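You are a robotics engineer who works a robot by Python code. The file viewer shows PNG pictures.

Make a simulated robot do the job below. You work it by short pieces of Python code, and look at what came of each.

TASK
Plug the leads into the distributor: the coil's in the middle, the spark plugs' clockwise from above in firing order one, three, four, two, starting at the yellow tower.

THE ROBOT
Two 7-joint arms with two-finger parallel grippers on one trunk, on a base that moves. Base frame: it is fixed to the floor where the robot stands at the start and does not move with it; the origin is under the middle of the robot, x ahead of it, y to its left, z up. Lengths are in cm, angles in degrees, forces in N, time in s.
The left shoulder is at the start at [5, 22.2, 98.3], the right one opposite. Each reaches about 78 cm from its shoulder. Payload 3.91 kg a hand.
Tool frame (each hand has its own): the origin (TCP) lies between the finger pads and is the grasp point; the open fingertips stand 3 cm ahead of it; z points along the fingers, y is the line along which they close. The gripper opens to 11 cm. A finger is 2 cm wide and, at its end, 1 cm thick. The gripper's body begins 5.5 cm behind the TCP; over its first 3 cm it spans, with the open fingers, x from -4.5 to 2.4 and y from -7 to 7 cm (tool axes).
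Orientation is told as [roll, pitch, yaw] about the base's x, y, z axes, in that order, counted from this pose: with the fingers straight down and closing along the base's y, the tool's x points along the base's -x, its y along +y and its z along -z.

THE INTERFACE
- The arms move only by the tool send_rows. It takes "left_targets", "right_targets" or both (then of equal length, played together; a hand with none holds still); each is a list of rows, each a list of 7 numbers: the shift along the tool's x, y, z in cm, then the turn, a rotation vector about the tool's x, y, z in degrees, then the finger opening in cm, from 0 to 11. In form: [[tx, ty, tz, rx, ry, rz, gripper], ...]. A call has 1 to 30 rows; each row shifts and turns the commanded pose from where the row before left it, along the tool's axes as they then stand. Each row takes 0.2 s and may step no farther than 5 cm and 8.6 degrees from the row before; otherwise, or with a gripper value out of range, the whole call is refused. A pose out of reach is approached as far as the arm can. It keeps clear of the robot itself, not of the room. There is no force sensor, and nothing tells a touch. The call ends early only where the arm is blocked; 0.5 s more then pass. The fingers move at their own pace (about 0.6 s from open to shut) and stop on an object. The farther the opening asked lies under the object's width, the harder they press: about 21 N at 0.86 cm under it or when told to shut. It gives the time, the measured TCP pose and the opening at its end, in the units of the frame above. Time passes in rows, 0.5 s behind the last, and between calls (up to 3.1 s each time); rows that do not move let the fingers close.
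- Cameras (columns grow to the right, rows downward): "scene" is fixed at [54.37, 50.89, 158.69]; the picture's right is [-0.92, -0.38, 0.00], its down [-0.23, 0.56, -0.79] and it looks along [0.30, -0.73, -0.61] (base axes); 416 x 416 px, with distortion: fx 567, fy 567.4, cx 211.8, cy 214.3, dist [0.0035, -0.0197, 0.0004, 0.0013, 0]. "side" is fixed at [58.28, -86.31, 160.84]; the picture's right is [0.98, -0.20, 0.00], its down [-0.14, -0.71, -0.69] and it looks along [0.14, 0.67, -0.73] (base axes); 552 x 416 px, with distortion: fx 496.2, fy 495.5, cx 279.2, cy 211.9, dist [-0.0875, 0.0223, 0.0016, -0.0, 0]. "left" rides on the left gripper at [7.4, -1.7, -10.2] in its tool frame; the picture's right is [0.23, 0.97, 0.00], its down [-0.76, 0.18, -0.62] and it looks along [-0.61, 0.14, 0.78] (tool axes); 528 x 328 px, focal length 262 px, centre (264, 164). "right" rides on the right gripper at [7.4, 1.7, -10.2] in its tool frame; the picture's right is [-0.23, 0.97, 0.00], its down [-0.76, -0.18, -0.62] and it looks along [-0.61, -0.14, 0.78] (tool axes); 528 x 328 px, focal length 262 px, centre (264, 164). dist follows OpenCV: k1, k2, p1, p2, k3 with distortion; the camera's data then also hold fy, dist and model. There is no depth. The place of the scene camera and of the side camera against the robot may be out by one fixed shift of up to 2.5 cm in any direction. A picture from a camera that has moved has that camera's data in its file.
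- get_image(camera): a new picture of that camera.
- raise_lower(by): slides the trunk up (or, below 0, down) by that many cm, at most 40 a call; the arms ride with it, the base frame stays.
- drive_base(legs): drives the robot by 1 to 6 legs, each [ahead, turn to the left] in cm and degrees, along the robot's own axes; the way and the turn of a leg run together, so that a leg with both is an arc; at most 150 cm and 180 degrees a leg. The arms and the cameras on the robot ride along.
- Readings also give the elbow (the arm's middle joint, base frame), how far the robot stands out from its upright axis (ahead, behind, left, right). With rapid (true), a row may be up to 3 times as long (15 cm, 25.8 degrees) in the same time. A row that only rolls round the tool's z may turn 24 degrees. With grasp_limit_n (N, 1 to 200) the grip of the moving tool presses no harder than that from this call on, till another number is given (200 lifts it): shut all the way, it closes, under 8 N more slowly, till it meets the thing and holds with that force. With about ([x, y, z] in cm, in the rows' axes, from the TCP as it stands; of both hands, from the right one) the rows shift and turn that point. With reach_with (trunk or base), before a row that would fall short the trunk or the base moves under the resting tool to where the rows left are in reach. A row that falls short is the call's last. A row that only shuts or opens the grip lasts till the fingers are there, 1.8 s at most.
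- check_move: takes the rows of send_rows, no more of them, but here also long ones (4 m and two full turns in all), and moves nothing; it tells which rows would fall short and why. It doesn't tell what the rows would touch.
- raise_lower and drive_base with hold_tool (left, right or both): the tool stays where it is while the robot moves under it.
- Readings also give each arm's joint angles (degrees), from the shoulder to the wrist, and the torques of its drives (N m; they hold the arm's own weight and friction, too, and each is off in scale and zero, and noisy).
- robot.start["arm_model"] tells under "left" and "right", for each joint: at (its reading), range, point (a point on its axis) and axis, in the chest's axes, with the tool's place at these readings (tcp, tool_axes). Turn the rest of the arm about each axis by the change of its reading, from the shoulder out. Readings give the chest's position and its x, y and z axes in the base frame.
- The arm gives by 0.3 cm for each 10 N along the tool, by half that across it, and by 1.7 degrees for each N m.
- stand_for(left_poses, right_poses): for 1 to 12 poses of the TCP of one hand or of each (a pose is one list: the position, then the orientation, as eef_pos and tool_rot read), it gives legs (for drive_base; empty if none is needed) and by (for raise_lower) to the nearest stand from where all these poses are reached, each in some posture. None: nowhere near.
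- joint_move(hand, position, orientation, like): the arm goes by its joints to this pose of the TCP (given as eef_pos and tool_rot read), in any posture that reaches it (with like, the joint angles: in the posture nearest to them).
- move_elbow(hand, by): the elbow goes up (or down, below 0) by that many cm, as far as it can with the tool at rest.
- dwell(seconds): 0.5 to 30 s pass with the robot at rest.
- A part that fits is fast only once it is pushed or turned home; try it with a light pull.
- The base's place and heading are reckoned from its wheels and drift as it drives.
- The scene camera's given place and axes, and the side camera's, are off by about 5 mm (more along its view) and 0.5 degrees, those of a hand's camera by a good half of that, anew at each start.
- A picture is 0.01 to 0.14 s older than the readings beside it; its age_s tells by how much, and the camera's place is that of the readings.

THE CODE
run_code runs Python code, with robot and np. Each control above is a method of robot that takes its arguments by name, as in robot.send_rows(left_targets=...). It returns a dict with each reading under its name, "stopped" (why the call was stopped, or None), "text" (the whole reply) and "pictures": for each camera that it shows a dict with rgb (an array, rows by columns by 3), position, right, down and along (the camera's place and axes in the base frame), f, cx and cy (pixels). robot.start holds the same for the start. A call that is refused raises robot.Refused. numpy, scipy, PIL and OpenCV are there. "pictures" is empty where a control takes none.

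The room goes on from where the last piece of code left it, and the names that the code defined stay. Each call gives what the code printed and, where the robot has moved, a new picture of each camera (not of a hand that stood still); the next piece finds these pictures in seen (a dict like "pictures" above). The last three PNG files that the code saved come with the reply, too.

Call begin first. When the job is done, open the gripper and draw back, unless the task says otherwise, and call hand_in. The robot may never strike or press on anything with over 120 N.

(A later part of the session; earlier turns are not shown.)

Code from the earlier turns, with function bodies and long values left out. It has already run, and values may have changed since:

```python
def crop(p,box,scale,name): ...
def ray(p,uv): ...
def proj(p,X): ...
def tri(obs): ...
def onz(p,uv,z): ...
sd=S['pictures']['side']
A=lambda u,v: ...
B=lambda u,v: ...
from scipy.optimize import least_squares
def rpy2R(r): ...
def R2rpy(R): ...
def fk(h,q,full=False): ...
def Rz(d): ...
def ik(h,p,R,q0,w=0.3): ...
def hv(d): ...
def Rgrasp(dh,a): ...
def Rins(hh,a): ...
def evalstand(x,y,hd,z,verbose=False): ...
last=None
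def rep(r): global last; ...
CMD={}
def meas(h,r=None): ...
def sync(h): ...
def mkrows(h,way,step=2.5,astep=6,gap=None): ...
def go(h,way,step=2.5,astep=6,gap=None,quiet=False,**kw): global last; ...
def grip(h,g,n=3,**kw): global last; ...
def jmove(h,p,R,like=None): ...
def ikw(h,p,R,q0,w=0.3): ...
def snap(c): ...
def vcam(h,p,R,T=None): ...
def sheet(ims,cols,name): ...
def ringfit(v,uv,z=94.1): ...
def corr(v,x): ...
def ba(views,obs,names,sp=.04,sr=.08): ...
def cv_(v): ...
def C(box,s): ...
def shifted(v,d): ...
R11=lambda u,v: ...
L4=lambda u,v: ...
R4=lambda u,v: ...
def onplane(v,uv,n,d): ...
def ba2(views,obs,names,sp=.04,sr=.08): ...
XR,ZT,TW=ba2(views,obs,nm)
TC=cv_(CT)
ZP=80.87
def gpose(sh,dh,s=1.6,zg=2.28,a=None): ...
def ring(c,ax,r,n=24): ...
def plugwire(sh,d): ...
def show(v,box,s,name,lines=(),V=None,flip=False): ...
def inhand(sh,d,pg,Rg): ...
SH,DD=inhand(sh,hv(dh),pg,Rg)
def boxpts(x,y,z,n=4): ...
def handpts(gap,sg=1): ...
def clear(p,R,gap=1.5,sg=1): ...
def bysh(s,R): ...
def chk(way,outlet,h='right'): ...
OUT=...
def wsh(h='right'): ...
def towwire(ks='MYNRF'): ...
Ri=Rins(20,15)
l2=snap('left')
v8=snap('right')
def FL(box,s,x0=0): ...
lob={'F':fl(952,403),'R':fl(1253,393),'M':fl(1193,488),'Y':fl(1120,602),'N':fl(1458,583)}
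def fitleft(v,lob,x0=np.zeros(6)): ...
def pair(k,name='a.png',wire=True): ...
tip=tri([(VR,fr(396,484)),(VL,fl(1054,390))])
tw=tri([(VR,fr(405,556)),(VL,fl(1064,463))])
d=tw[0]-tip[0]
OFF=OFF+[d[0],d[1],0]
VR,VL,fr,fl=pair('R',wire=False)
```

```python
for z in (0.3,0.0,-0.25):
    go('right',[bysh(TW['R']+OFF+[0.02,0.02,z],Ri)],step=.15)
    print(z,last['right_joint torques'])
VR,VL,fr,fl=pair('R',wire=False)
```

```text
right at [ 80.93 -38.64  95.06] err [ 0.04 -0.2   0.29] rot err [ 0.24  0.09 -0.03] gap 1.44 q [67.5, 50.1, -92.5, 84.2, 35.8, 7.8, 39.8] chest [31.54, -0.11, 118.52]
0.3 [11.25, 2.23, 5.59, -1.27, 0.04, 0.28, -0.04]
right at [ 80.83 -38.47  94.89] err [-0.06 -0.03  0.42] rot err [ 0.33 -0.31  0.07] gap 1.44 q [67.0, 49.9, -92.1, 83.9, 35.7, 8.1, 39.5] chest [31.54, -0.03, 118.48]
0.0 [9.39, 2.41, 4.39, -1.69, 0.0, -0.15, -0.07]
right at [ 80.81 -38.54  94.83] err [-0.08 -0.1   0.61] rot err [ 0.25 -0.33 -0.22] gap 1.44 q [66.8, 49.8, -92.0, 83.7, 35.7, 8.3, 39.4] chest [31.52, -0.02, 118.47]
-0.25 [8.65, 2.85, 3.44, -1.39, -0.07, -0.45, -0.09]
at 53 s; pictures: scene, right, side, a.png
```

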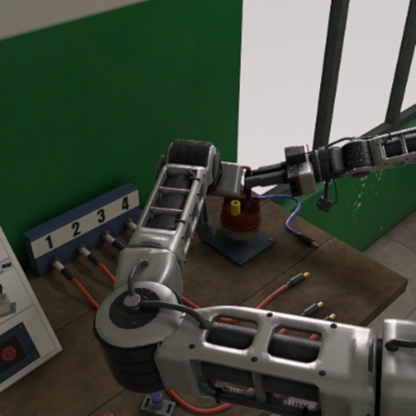

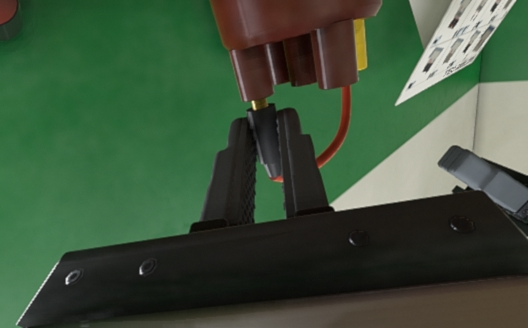

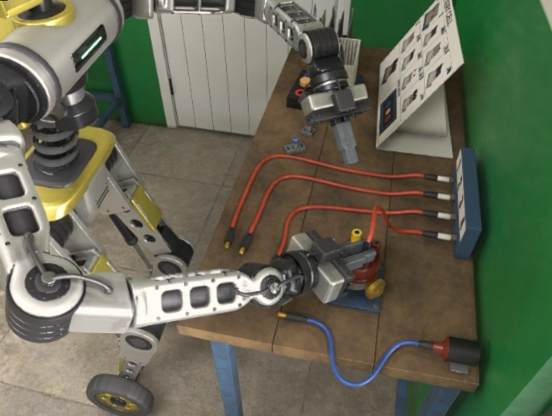

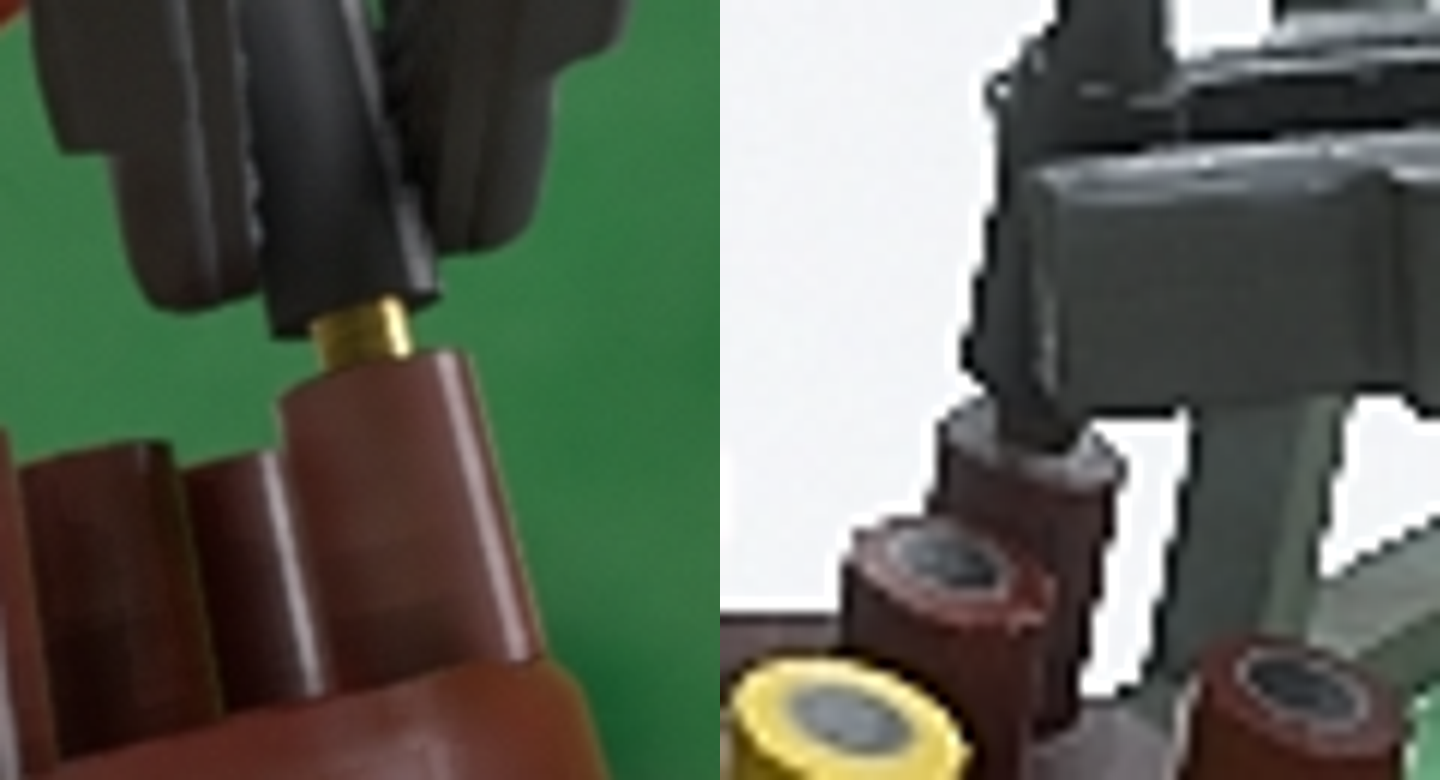

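```python
ims=[]
for z in (-0.6,-0.95,-1.3):
    go('right',[bysh(TW['R']+OFF+[0.02,0.02,z],Ri)],step=.15)
    print(z,last['right_joint torques']);ims.append(show(snap('right'),(220,60,300,160),6,None,flip=True))
sheet(ims,3,'b.png')
VR,VL,fr,fl=pair('R',wire=False)
```

```text
right at [ 80.83 -38.5   94.44] err [-0.06 -0.06  0.57] rot err [ 0.29 -0.43 -0.12] gap 1.44 q [65.9, 49.6, -91.4, 83.2, 35.6, 8.7, 38.9] chest [31.53, -0.01, 118.47]
-0.6 [8.77, 2.02, 2.45, -2.12, -0.03, -0.78, 0.0]
right at [ 80.84 -38.5   94.25] err [-0.05 -0.06  0.73] rot err [ 0.32 -0.52 -0.02] gap 1.44 q [65.4, 49.5, -90.9, 83.0, 35.6, 8.8, 38.6] chest [31.51, -0.01, 118.48]
-0.95 [6.42, 2.29, 1.61, -1.15, -0.12, -1.01, -0.05]
right at [ 80.83 -38.51  94.24] err [-0.06 -0.07  1.07] rot err [ 0.39 -0.71  0.08] gap 1.44 q [65.2, 49.3, -90.9, 82.7, 35.5, 9.2, 38.6] chest [31.45, 0.06, 118.53]
-1.3 [4.86, 1.53, 0.53, -2.7, -0.19, -1.47, -0.11]
at 56 s; pictures: scene, right, side, b.png, a.png
```

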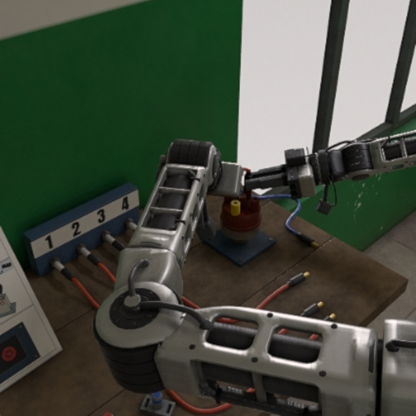

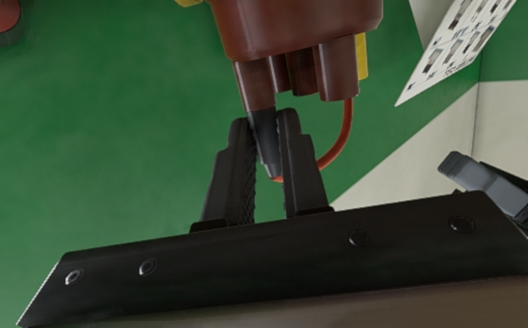

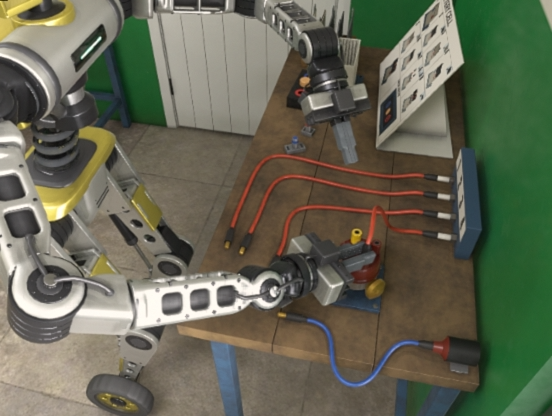

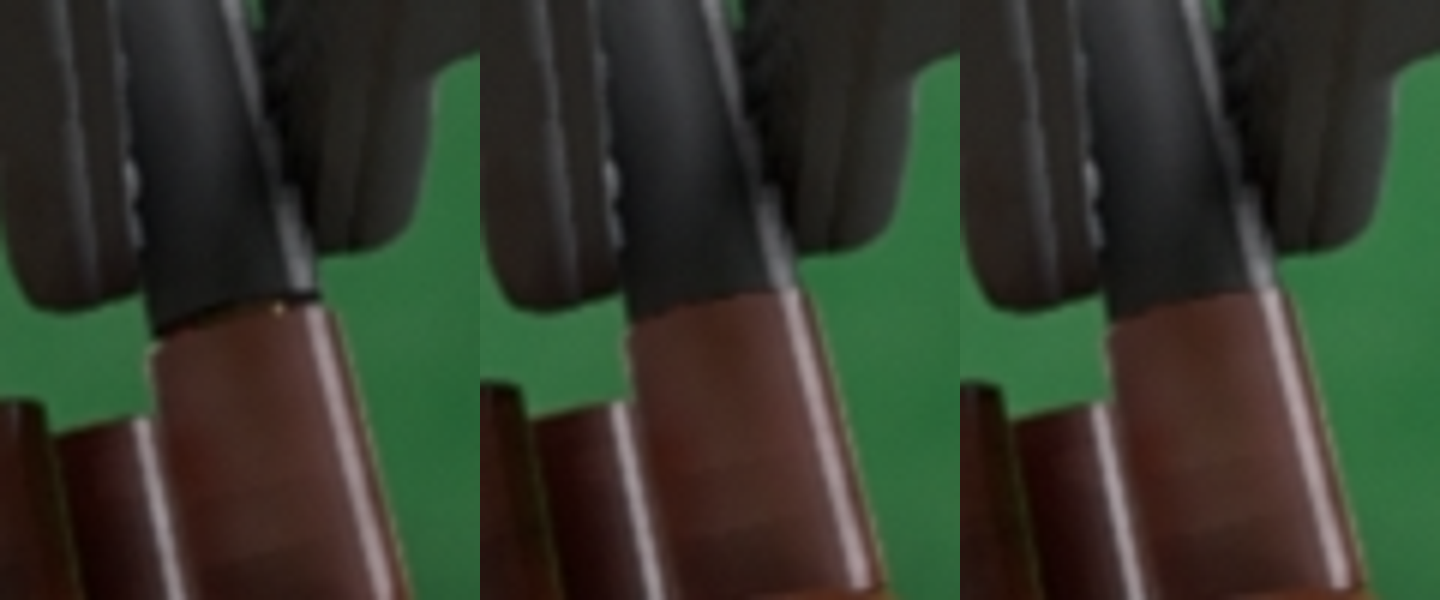

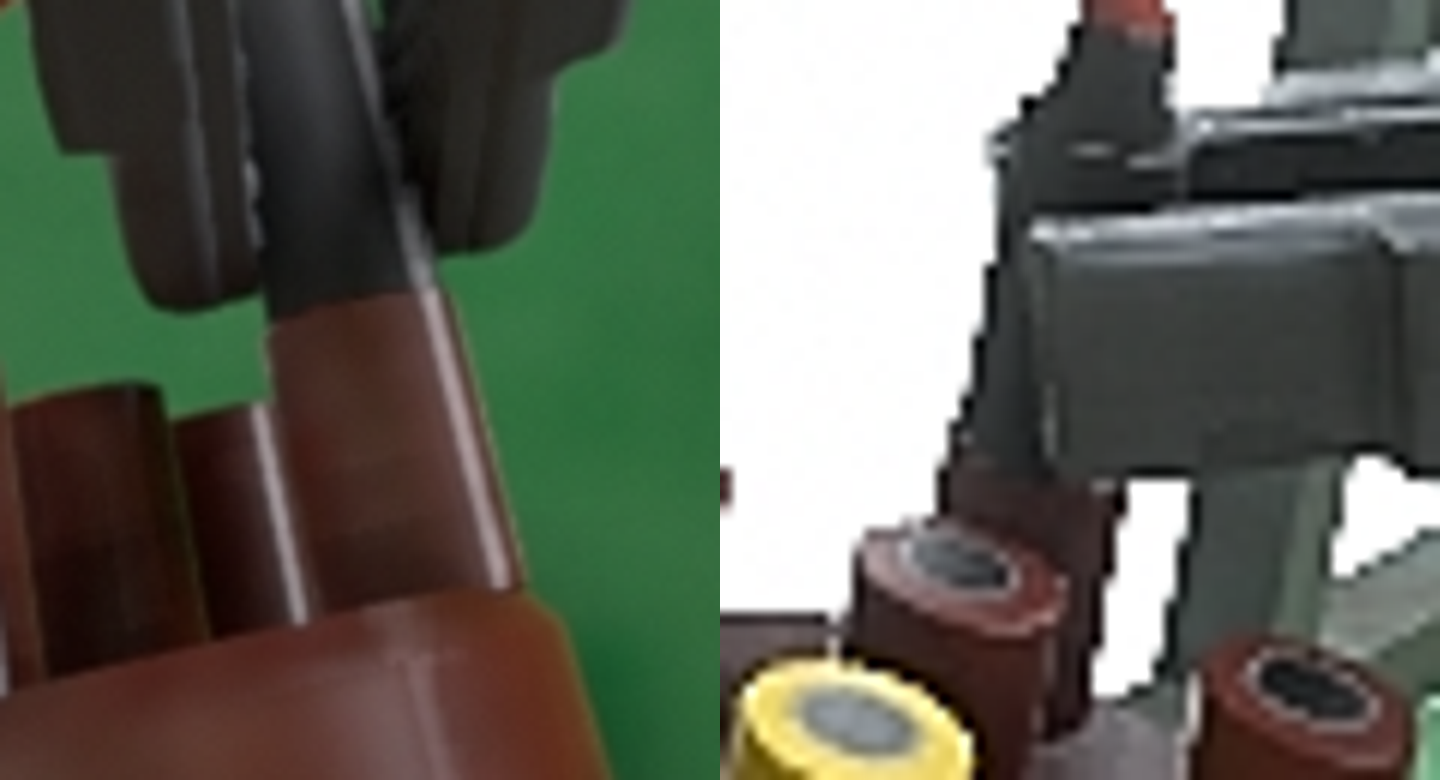

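```python
ims=[]
for z in (-0.2,0.15):
    go('right',[bysh(TW['R']+OFF+[0.0,0.0,z],Ri)],step=.25)
    print(z,last['right_joint torques']);ims.append(show(snap('right'),(220,60,300,160),6,None,flip=True))
go('right',[bysh(TW['R']+OFF+[0.0,0.0,-1.2],Ri)],step=.25);print(last['right_joint torques'])
go('right',[bysh(TW['R']+OFF+[0.0,0.0,-0.25],Ri)],step=.25)
ims.append(show(snap('right'),(220,60,300,160),6,None,flip=True))
sheet(ims,3,'b.png')
```

```text
right at [ 80.87 -38.5   94.28] err [-0.   -0.04  0.01] rot err [ 0.21  0.18 -0.03] gap 1.44 q [66.4, 49.7, -91.9, 83.5, 35.5, 8.2, 39.4] chest [31.6, -0.02, 118.42]
-0.2 [13.49, 2.66, 6.81, -1.11, 0.11, 0.7, 0.01]
right at [ 80.86 -38.37  94.33] err [-0.01  0.09 -0.29] rot err [ 0.08  0.56 -0.34] gap 1.44 q [66.9, 49.8, -92.4, 83.9, 35.5, 7.5, 39.7] chest [31.56, -0.12, 118.46]
0.15 [17.17, 3.12, 9.55, 0.44, 0.24, 1.76, 0.05]
right at [ 80.72 -38.53  94.27] err [-0.15 -0.07  1.  ] rot err [ 0.34 -0.73 -0.01] gap 1.44 q [65.1, 49.4, -90.6, 82.9, 35.4, 8.9, 38.6] chest [31.36, 0.06, 118.5]
[8.51, 1.03, 3.54, -1.86, -0.08, -0.44, -0.06]
right at [ 80.76 -38.51  94.3 ] err [-0.11 -0.05  0.08] rot err [ 0.15  0.05 -0.12] gap 1.44 q [66.2, 49.7, -91.6, 83.6, 35.4, 8.0, 39.3] chest [31.46, -0.05, 118.48]
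at 60 s; pictures: scene, side, b.png
```

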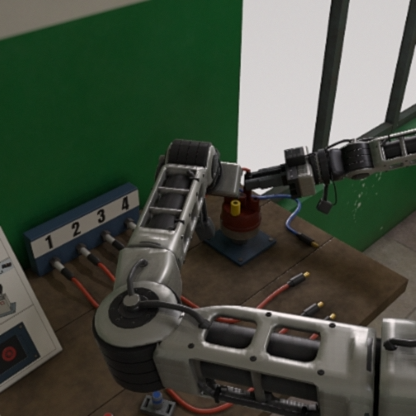

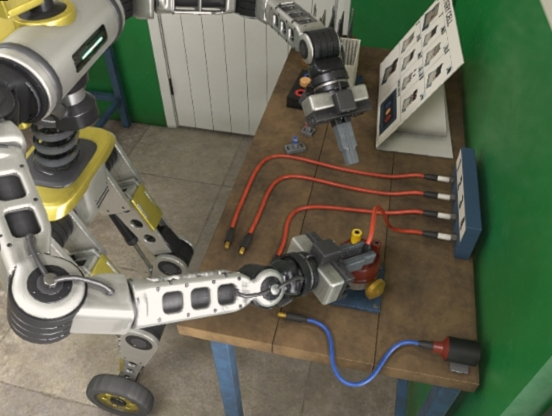

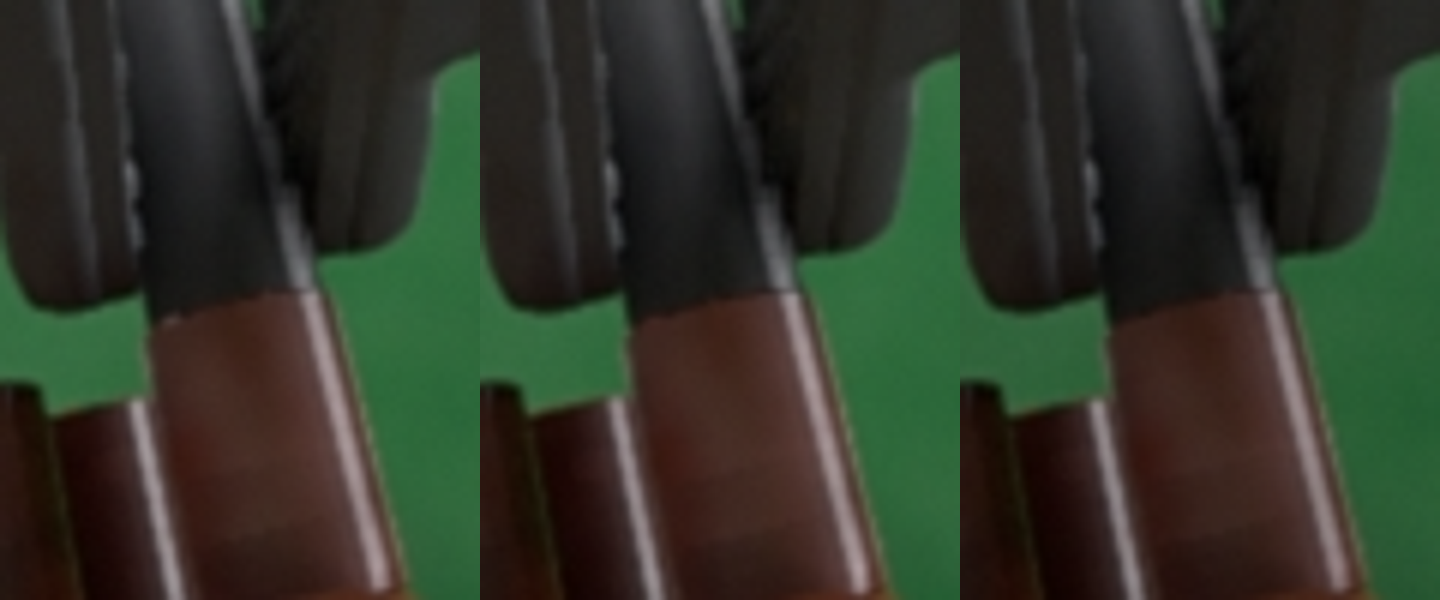

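```python
grip('right',2.5,3)
p,R=CMD['right']
go('right',[(p-3*hv(20)+[0,0,.3],R),(p-7*hv(20)+[0,0,3],R)],step=1)
l3=snap('left');s2=snap('side');v9=snap('right');c2=snap('scene')
go('left',[(np.array([80,-10,108.]),Rins(-70,50))])
go('right',[(np.array([77,-35,104.]),Rins(0,60))])
v10=snap('right');s3=snap('side')
crop(s3,(280,150,480,320),5,'b.png');crop(v10,(140,0,400,170),4,'a.png');show(l3,(150,0,380,170),5,'c.png',flip=True);
```

```text
right gap 2.46 None
right at [ 74.38 -40.89  97.42] err [ 0.09 -0.04  0.2 ] rot err [ 0.09  0.14 -0.22] gap 2.46 q [68.9, 64.0, -93.9, 97.6, 34.4, 8.2, 41.1] chest [31.43, -0.03, 118.5]
left at [ 80.06  -9.95 107.97] err [ 0.06  0.05 -0.03] rot err [-0.05  0.14 -0.33] gap 0.01 q [87.3, 48.1, -79.5, 112.6, 79.5, -60.2, 19.0] chest [31.58, -0.04, 118.83]
right at [ 77.13 -35.01 104.04] err [ 0.13 -0.01  0.04] rot err [-0.17  0.3   0.  ] gap 2.46 q [116.6, 36.8, -123.7, 97.0, 90.7, -46.8, 38.6] chest [31.58, -0.02, 118.82]
at 67 s; pictures: scene, right, left, side, b.png, a.png, c.png
```

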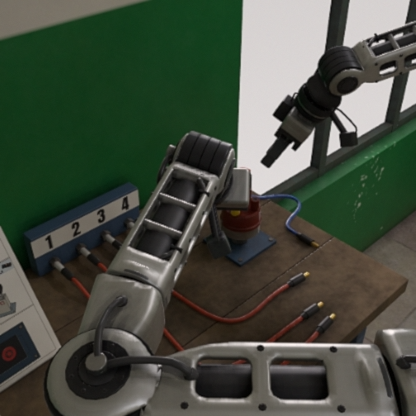

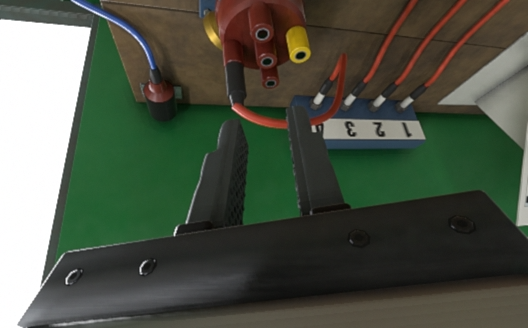

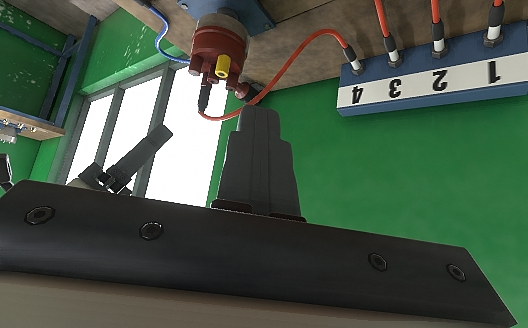

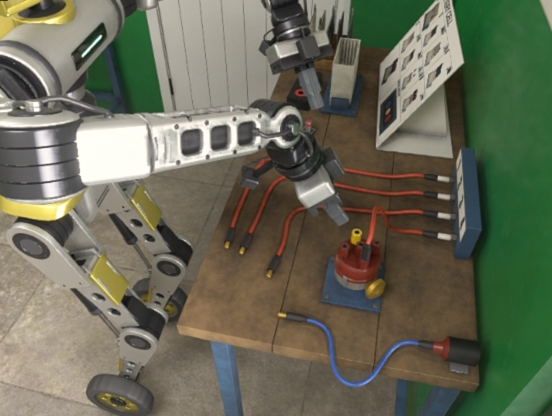

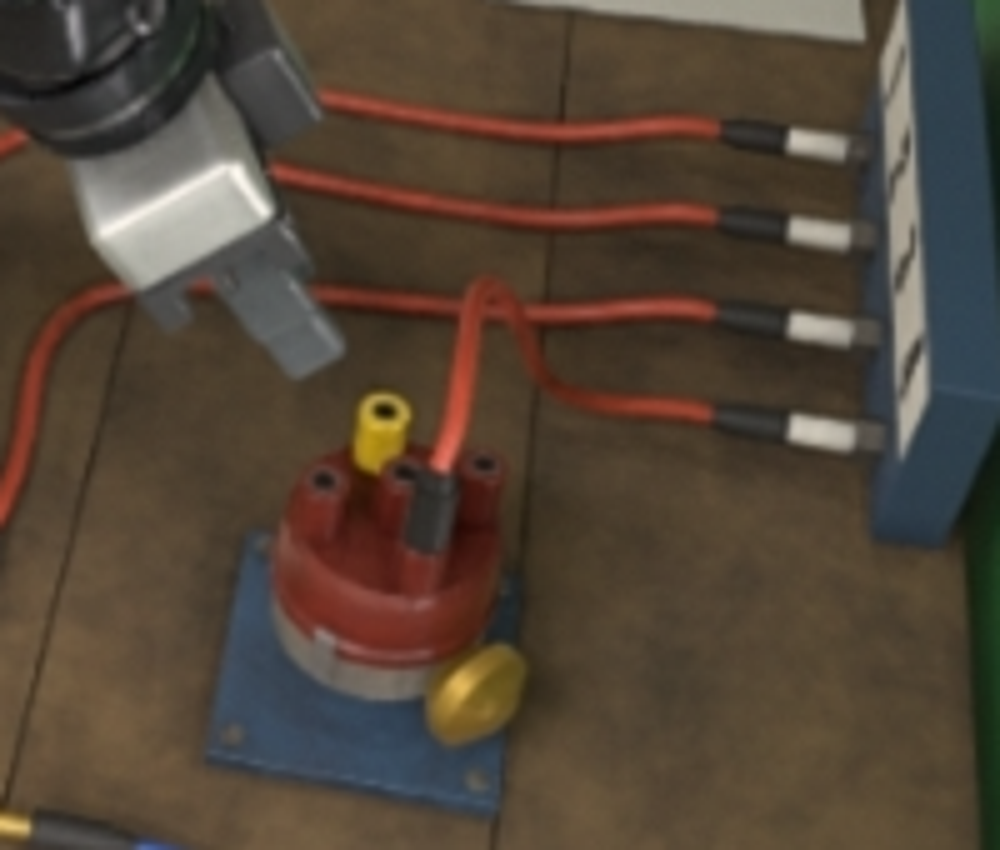

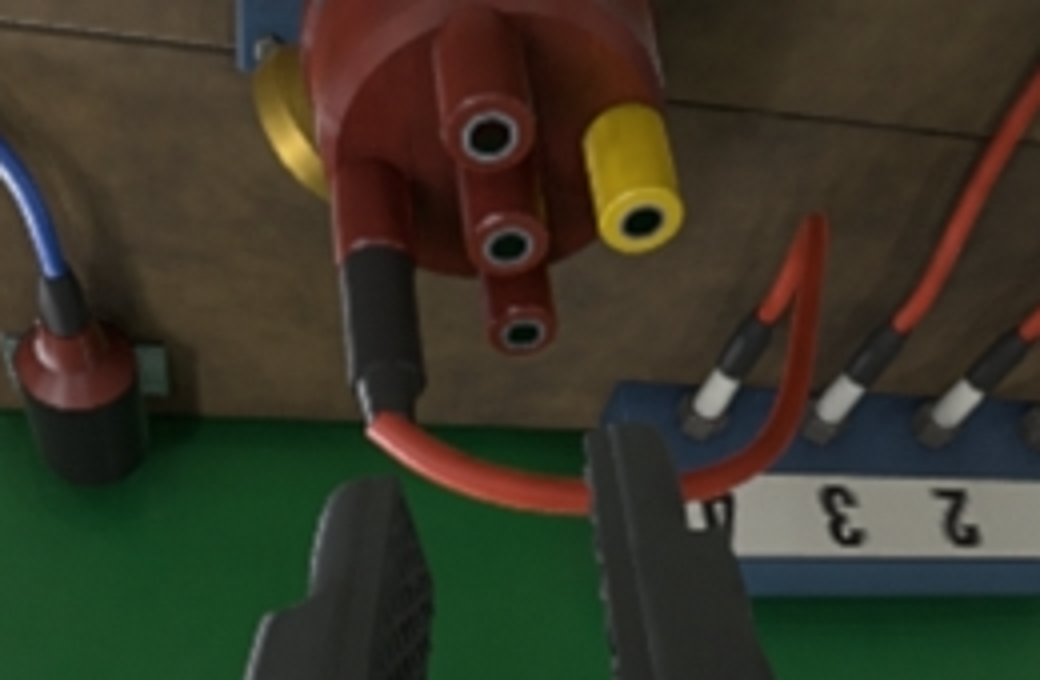

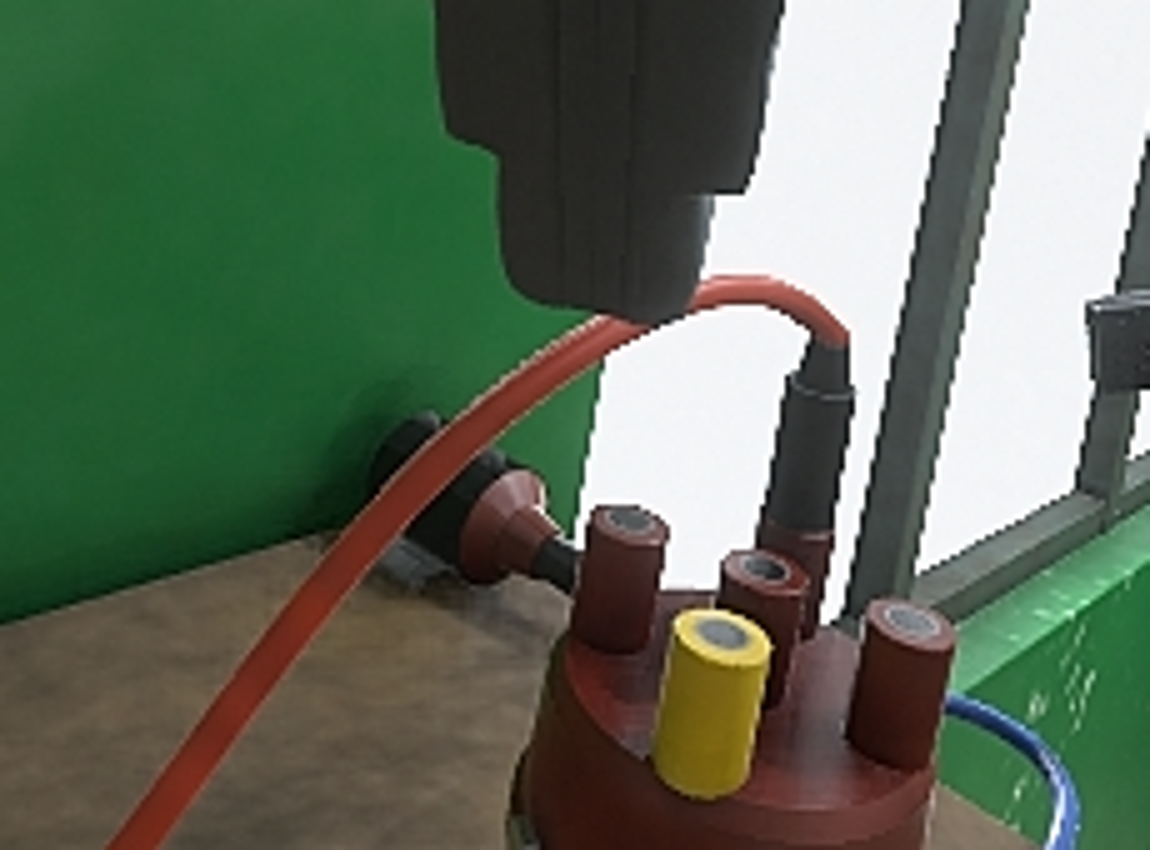

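```python
from scipy.interpolate import CubicSpline
e_=C((280,150),5)
sob={'Y':e_(385,411),'N':e_(323,481),'F':e_(483,464),'M':e_(404,472)}
r=least_squares(lambda x:np.r_[((proj(shifted(sd,x),[TW[k] for k in sob])-np.array(list(sob.values())))/.3).ravel(),(x-[-.2,-.15,-1.8])/.3],np.zeros(3));SSH=r.x;print(SSH,r.fun)
SD=shifted(sd,SSH)
def curvefit(obs,p0,p1,init):
    init=np.array(init,float);n=len(init);t=np.linspace(0,1,n+2);tt=np.linspace(0,1,200)
    def cur(x): return CubicSpline(t,np.r_[[p0],x.reshape(-1,3),[p1]])(tt)
    def f(x):
        P=cur(x);r=[]
        for V,uv in obs:
            q=proj(V,P);a=q[:-1];d=q[1:]-a
            for u in uv:
                s=np.clip(((u-a)*d).sum(1)/(d*d).sum(1),0,1);r.append(np.linalg.norm(a+s[:,None]*d-u,axis=1).min())
        K=np.r_[[p0],x.reshape(-1,3),[p1]];L=np.linalg.norm(np.diff(K,axis=0),axis=1)
        return np.r_[r,.3*(L-L.mean()),.1*np.diff(K,2,axis=0).ravel()]
    r=least_squares(f,init.ravel());P=cur(r.x);print('rms',np.sqrt(np.mean(r.fun**2)),'len',np.linalg.norm(np.diff(P,axis=0),axis=1).sum());return P
f_=C((140,0),4);g_=FL((150,0,380,170),5)
ob=[(SD,np.array([e_(*q) for q in [(450,445),(460,400),(467,340),(476,298),(490,285),(510,303),(528,345),(548,382),(600,402),(660,408)]])),
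(cv_(v10),np.array([f_(*q) for q in [(410,452),(460,478),(520,494),(570,497),(700,485),(760,455),(795,400),(808,320),(812,240),(785,285)]])),
(cv_(l3),np.array([g_(*q) for q in [(815,318),(780,295),(740,288),(705,293),(600,335),(500,402),(400,497),(300,615),(200,745),(130,840)]]))]
C4=curvefit(ob,TW['R']+[0,0,3.9],OUT[4],[(85,-35,98),(87,-31,98),(90,-28,94),(93,-26,88),(96,-25,84)])
print(C4[::12])
for k in 'MFY':
    d=np.linalg.norm(C4[:,:2]-TW[k][:2],axis=1);print(k,d.min(),C4[d.argmin()])
```

```text
[ 0.13 -0.15 -1.66] [-0.25 -0.04  0.17 -0.38  0.42  0.1  -0.14  0.23  1.09 -0.01  0.47]
rms 0.503168505461592 len 32.09851554503612
[[ 83.13 -37.65  96.28]
 [ 83.49 -37.57  96.84]
 [ 83.9  -36.85  97.36]
 [ 84.39 -35.7   97.77]
 [ 84.98 -34.3   97.96]
 [ 85.7  -32.83  97.85]
 [ 86.59 -31.49  97.33]
 [ 87.63 -30.33  96.35]
 [ 88.77 -29.32  94.83]
 [ 89.93 -28.4   92.75]
 [ 91.05 -27.54  90.32]
 [ 92.04 -26.71  87.92]
 [ 92.88 -25.9   85.85]
 [ 93.74 -25.25  84.22]
 [ 94.84 -24.91  83.05]
 [ 96.43 -25.04  82.36]
 [ 98.73 -25.8   82.17]]
M 1.3259812841401932 [ 84.57 -35.25  97.86]
F 1.4080300522782907 [ 84.92 -34.42  97.95]
Y 2.3485274058290457 [ 85.63 -32.95  97.87]
at 67 s; pictures: none, as the robot has not moved
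```

```python
print('board',onz(SD,(377,150),80.2),onz(SD,(453,157),80.2))
go('left',[(np.array([80,-4,111.]),Rins(-65,52))])
sh=TW['sh3'].copy();sh[2]=ZP;dh=-121.7
pg,Rg=gpose(sh,dh,1.5)
go('right',[(np.array([70,-30,100.]),Rgrasp(-140,0)),(pg+[0,0,8],Rg),(pg+[0,0,1.5],Rg)],gap=3.2)
v3=snap('right')
show(v3,(190,40,350,200),6,'a.png',plugwire(sh,hv(dh)));
```

```text
board [101.45   3.12  80.2 ] [119.29  -3.06  80.2 ]
left at [ 80.04  -4.01 110.91] err [ 0.04 -0.01 -0.09] rot err [-0.03  0.07 -0.06] gap 0.01 q [90.4, 57.7, -76.0, 118.3, 84.8, -66.6, 20.0] chest [31.57, -0.05, 118.82]
right at [ 69.35 -27.13  84.63] err [0.08 0.06 0.06] rot err [-0.24  0.38 -0.35] gap 3.25 q [91.0, 12.1, -125.2, 80.5, 93.9, -70.7, -12.8] chest [31.53, -0.09, 119.52]
at 72 s; pictures: scene, right, left, side, a.png
```

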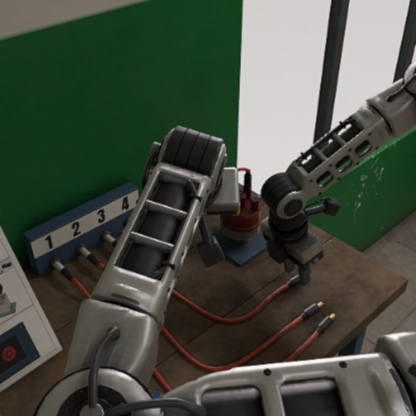

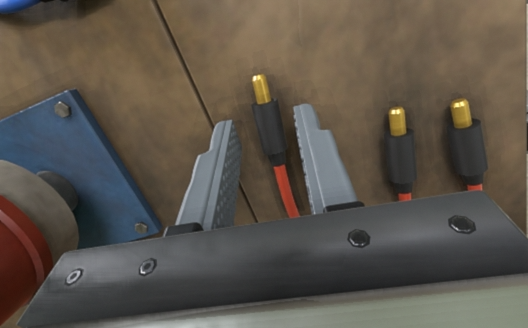

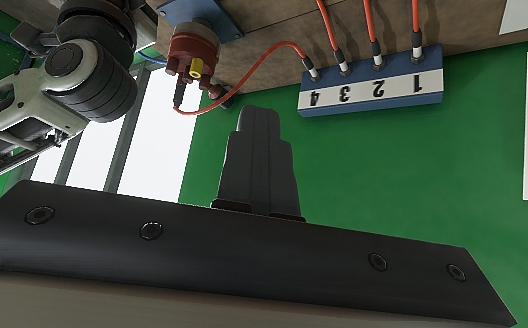

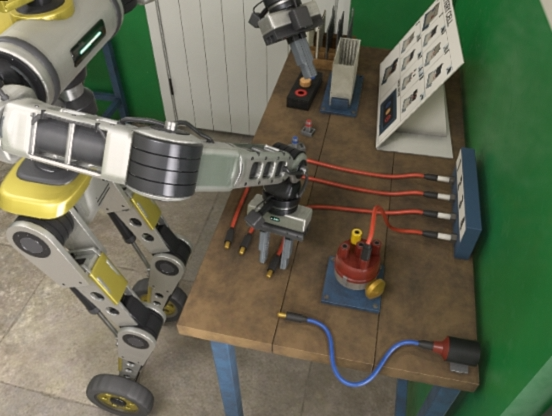

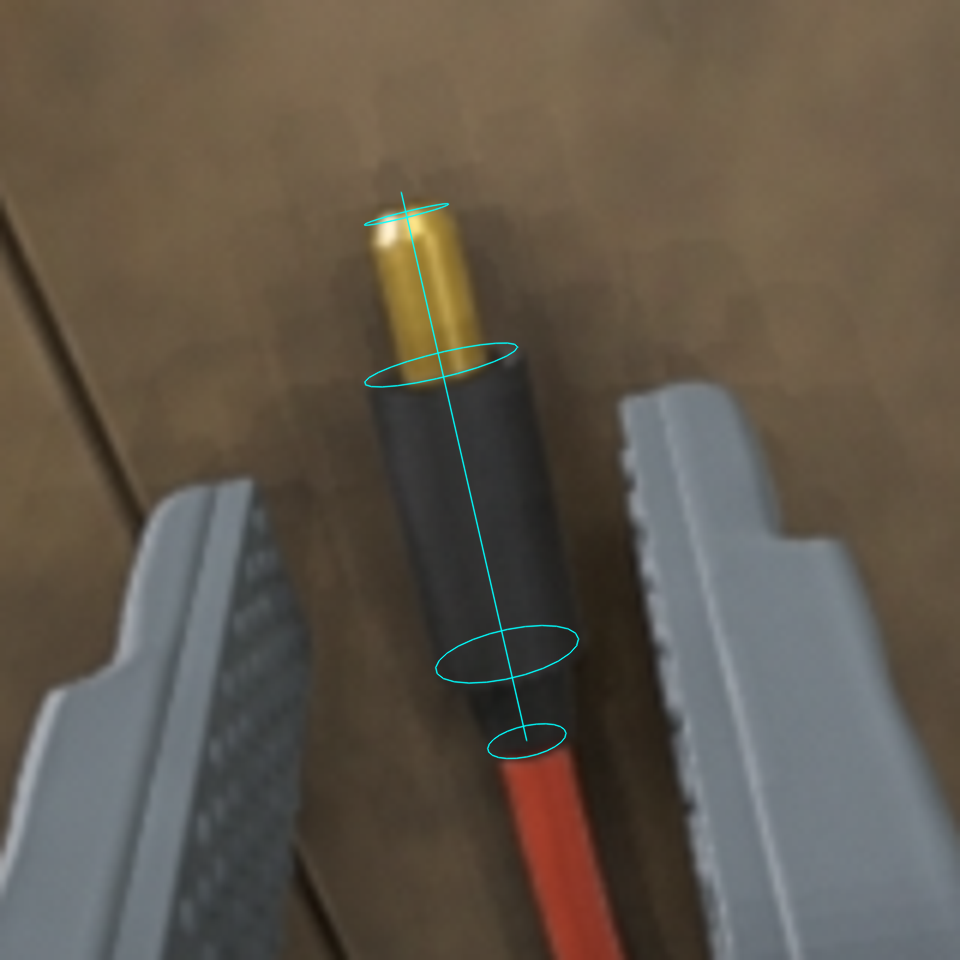

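```python
def grasp(sh,dh,s=1.5,gap=None):
    global SH,DD
    pg,Rg=gpose(sh,dh,s)
    go('right',[(pg,Rg)],step=.7,gap=gap)
    v4=snap('right')
    grip('right',1.9,1);grip('right',0,4)
    v5=snap('right')
    go('right',[(pg+[0,0,3],Rg)],step=1)
    v6=snap('right')
    SH,DD=inhand(sh,hv(dh),pg,Rg)
    sheet([show(v,(210,50,330,210),4,None,plugwire(SH,DD),V=TC) for v in(v4,v5,v6)],3,'a.png')
grasp(sh+0.08*Rg[:,1],dh)
way=[bysh((72,-26,90),Rgrasp(-140,0)),bysh((76,-26,94),Rins(10,55)),bysh((79,-29,95.2),Rins(-20,25)),bysh((80.5,-31,95.0),Rins(-30,15))]
chk(way,OUT[3])
```

```text
right at [ 69.29 -27.15  83.24] err [ 0.08 -0.01  0.17] rot err [-0.2   0.24 -0.33] gap 3.27 q [89.1, 11.6, -125.6, 79.1, 92.8, -69.6, -12.7] chest [31.55, -0.08, 119.52]
right gap 1.98 None
right gap 1.46 None
right at [ 69.16 -27.03  86.2 ] err [-0.05  0.11  0.13] rot err [-0.26  0.16 -0.  ] gap 1.46 q [93.5, 13.8, -123.6, 83.6, 94.4, -72.9, -12.5] chest [31.53, -0.03, 118.93]
[ 69.4 -28.   85.9] span 31.6 {'fing': (8.3, 5.3), 'body': (3.9, 12.7), 'cam': (11.0, 16.7), 'wrist': (11.2, 21.0)}
[ 70.7 -27.   87.9] span 30.3 {'fing': (7.7, 7.5), 'body': (4.6, 15.3), 'cam': (11.7, 18.6), 'wrist': (13.0, 23.8)}
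[ 72. -26.  90.] span 29.4 {'fing': (7.1, 9.8), 'body': (6.3, 18.0), 'cam': (12.6, 20.5), 'wrist': (14.9, 26.5)}
[ 72.9 -25.9  90.9] span 28.9 {'fing': (6.6, 10.7), 'body': (7.5, 18.5), 'cam': (13.4, 19.8), 'wrist': (16.3, 26.5)}
[ 73.9 -25.9  91.9] span 28.7 {'fing': (5.9, 11.7), 'body': (8.6, 18.9), 'cam': (14.0, 19.0), 'wrist': (17.4, 26.3)}
[ 74.9 -25.9  92.9] span 28.7 {'fing': (5.4, 12.9), 'body': (9.6, 19.4), 'cam': (14.5, 18.1), 'wrist': (18.3, 26.0)}
[ 76. -26.  94.] span 28.8 {'fing': (5.2, 14.1), 'body': (10.4, 20.0), 'cam': (14.8, 17.4), 'wrist': (19.1, 25.5)}
[ 76.8 -26.7  94.2] span 28.9 {'fing': (4.7, 14.3), 'body': (10.8, 19.3), 'cam': (14.8, 15.7), 'wrist': (19.4, 23.9)}
[ 77.6 -27.4  94.5] span 29.1 {'fing': (4.1, 14.6), 'body': (11.0, 18.6), 'cam': (14.5, 14.1), 'wrist': (19.6, 22.2)}
[ 78.3 -28.2  94.8] span 29.4 {'fing': (3.7, 15.0), 'body': (11.0, 17.9), 'cam': (14.0, 12.6), 'wrist': (19.5, 20.5)}
[ 79.  -29.   95.2] span 29.8 {'fing': (3.6, 15.4), 'body': (10.7, 17.0), 'cam': (13.4, 11.4), 'wrist': (19.2, 18.9)}
[ 79.8 -30.   95.1] span 29.7 {'fing': (3.2, 15.3), 'body': (9.8, 15.9), 'cam': (12.3, 10.1), 'wrist': (18.3, 17.3)}
[ 80.5 -31.   95. ] span 29.6 {'fing': (3.0, 15.3), 'body': (8.8, 14.8), 'cam': (11.1, 8.9), 'wrist': (17.1, 15.7)}
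every row is in reach
at 75 s; pictures: scene, right, side, a.png
```

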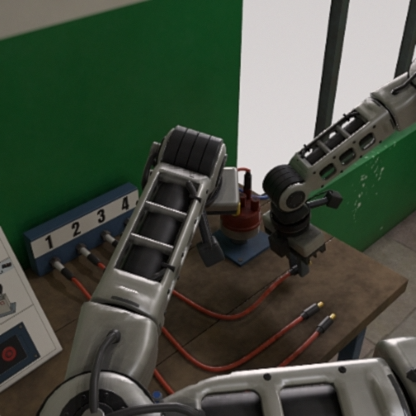

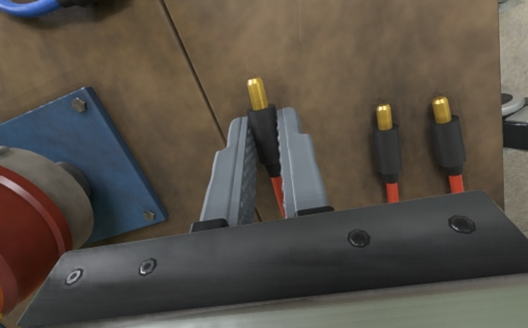

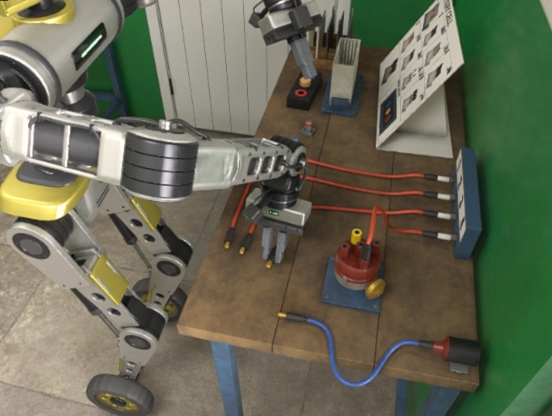

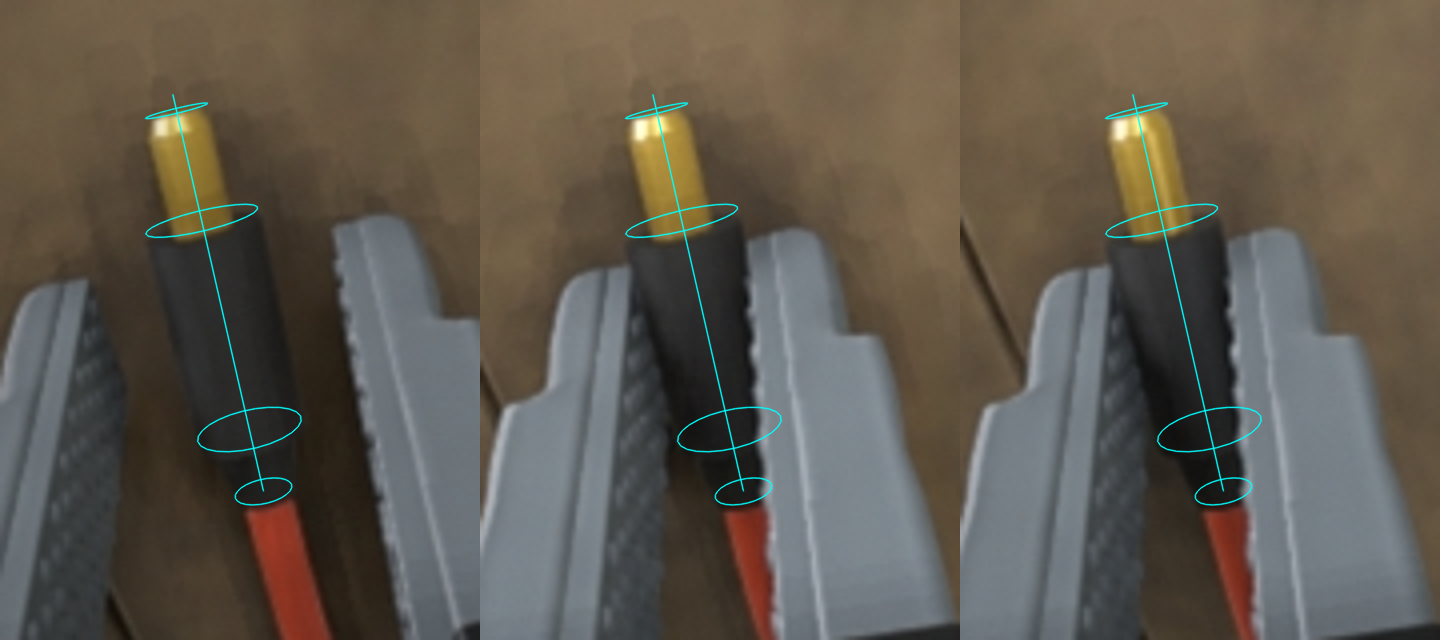

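```python
go('right',way,step=1.5,astep=5)
go('left',[(np.array([90,-13,107.]),Rins(-92,47))])
v7=snap('right');l1=snap('left');s1=snap('side')
crop(s1,(280,130,480,300),5,'b.png');show(l1,(150,0,380,170),5,'c.png',towwire()+plugwire(*wsh()),flip=True);
```

```text
right at [ 78.58 -29.97  97.1 ] err [-0.01 -0.07  0.01] rot err [ 0.03  0.1  -0.3 ] gap 1.46 q [79.1, 25.8, -110.7, 104.6, -2.2, -86.3, 111.3] chest [31.54, -0.1, 119.2]
left at [ 90.1  -12.93 106.91] err [ 0.1   0.07 -0.09] rot err [-0.   -0.07  0.07] gap 0.01 q [81.6, 34.2, -70.5, 72.6, 103.1, -66.0, -36.2] chest [31.53, -0.05, 118.52]
at 84 s; pictures: scene, right, left, side, b.png, c.png
```

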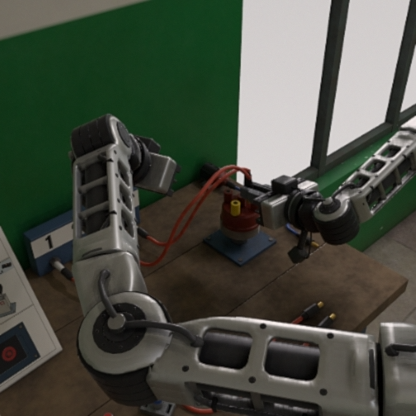

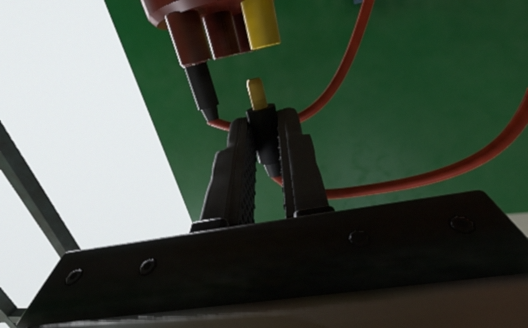

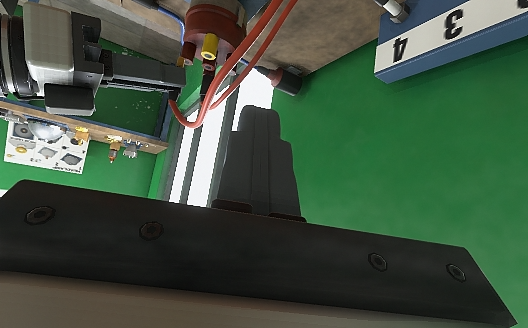

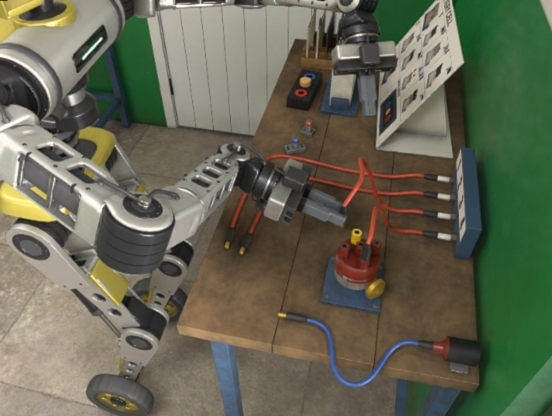

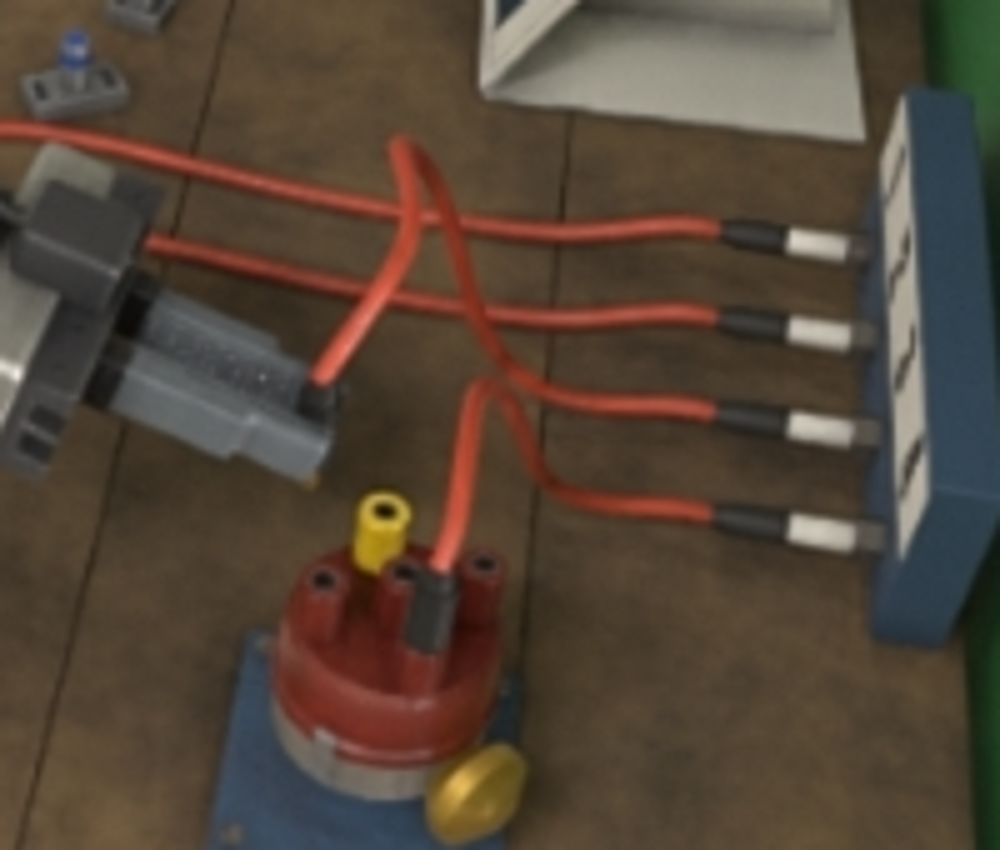

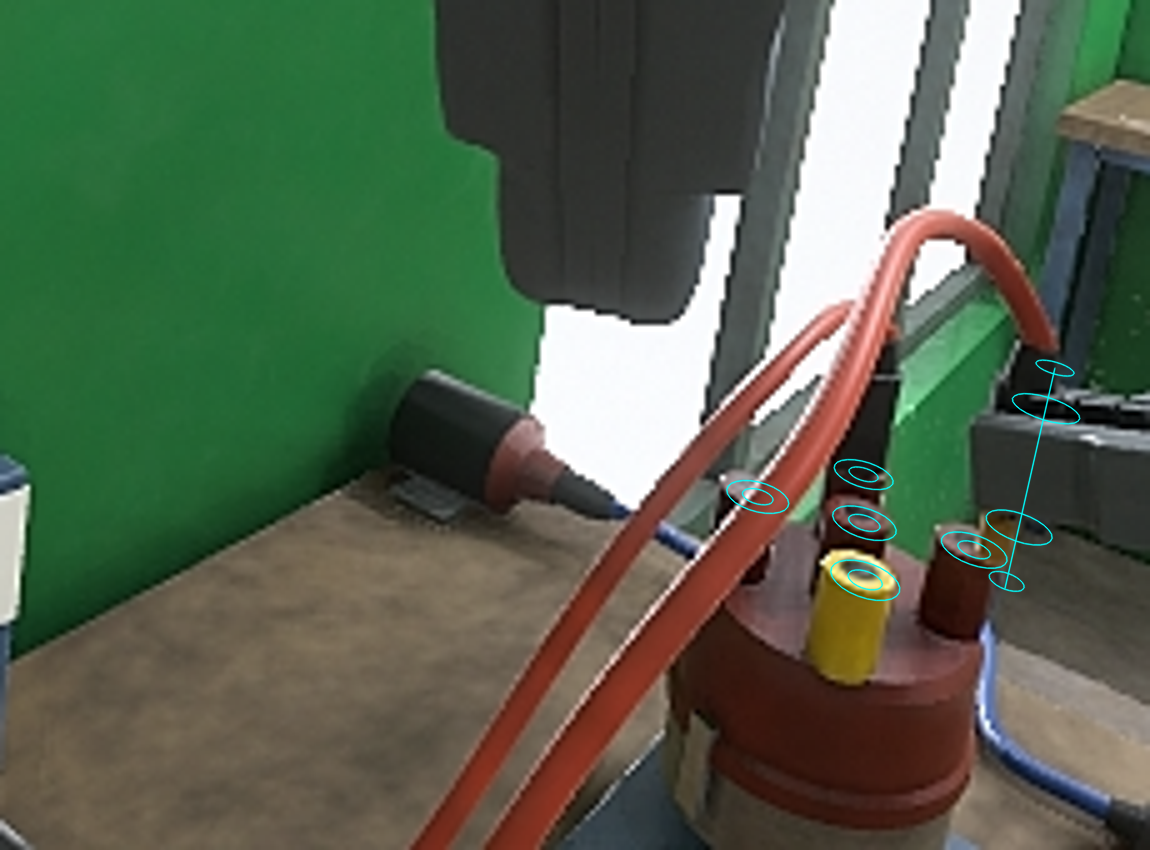

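```python
HH=-30;Ri=Rins(HH,15);OFF=-0.2*hv(HH)
print(last['right_joint torques'])
go('right',[bysh(TW['F']+OFF-3.2*hv(HH)+[0,0,2.1],Ri)],step=.8)
va=snap('right');sa=snap('side');print(last['right_joint torques'])
go('right',[bysh(TW['F']+OFF+[0,0,1.9],Ri)],step=.4);print(last['right_joint torques'])
l1=snap('left');s1=snap('side')
crop(s1,(280,130,480,300),5,'b.png');show(l1,(150,0,380,170),5,'c.png',flip=True);
VR,VL,fr,fl=pair('F',wire=False)
```

```text
[12.61, -0.11, 5.49, -0.56, -0.95, -0.43, 0.01]
right at [ 81.36 -32.21  96.71] err [-0.01 -0.04  0.15] rot err [ 0.05  0.2  -0.19] gap 1.46 q [79.3, 26.4, -109.0, 98.2, -1.7, -79.0, 109.7] chest [31.56, -0.08, 118.52]
[13.08, 0.53, 5.85, -0.56, -1.01, -0.35, 0.01]
right at [ 83.98 -33.8   96.22] err [-0.16 -0.03 -0.14] rot err [ 0.17  0.25 -0.4 ] gap 1.46 q [81.0, 24.6, -110.0, 91.3, 0.4, -73.5, 110.4] chest [31.48, 0.01, 118.13]
[15.54, -0.72, 6.39, -1.21, -1.48, 0.1, -0.03]
at 90 s; pictures: scene, right, side, b.png, c.png, a.png
```

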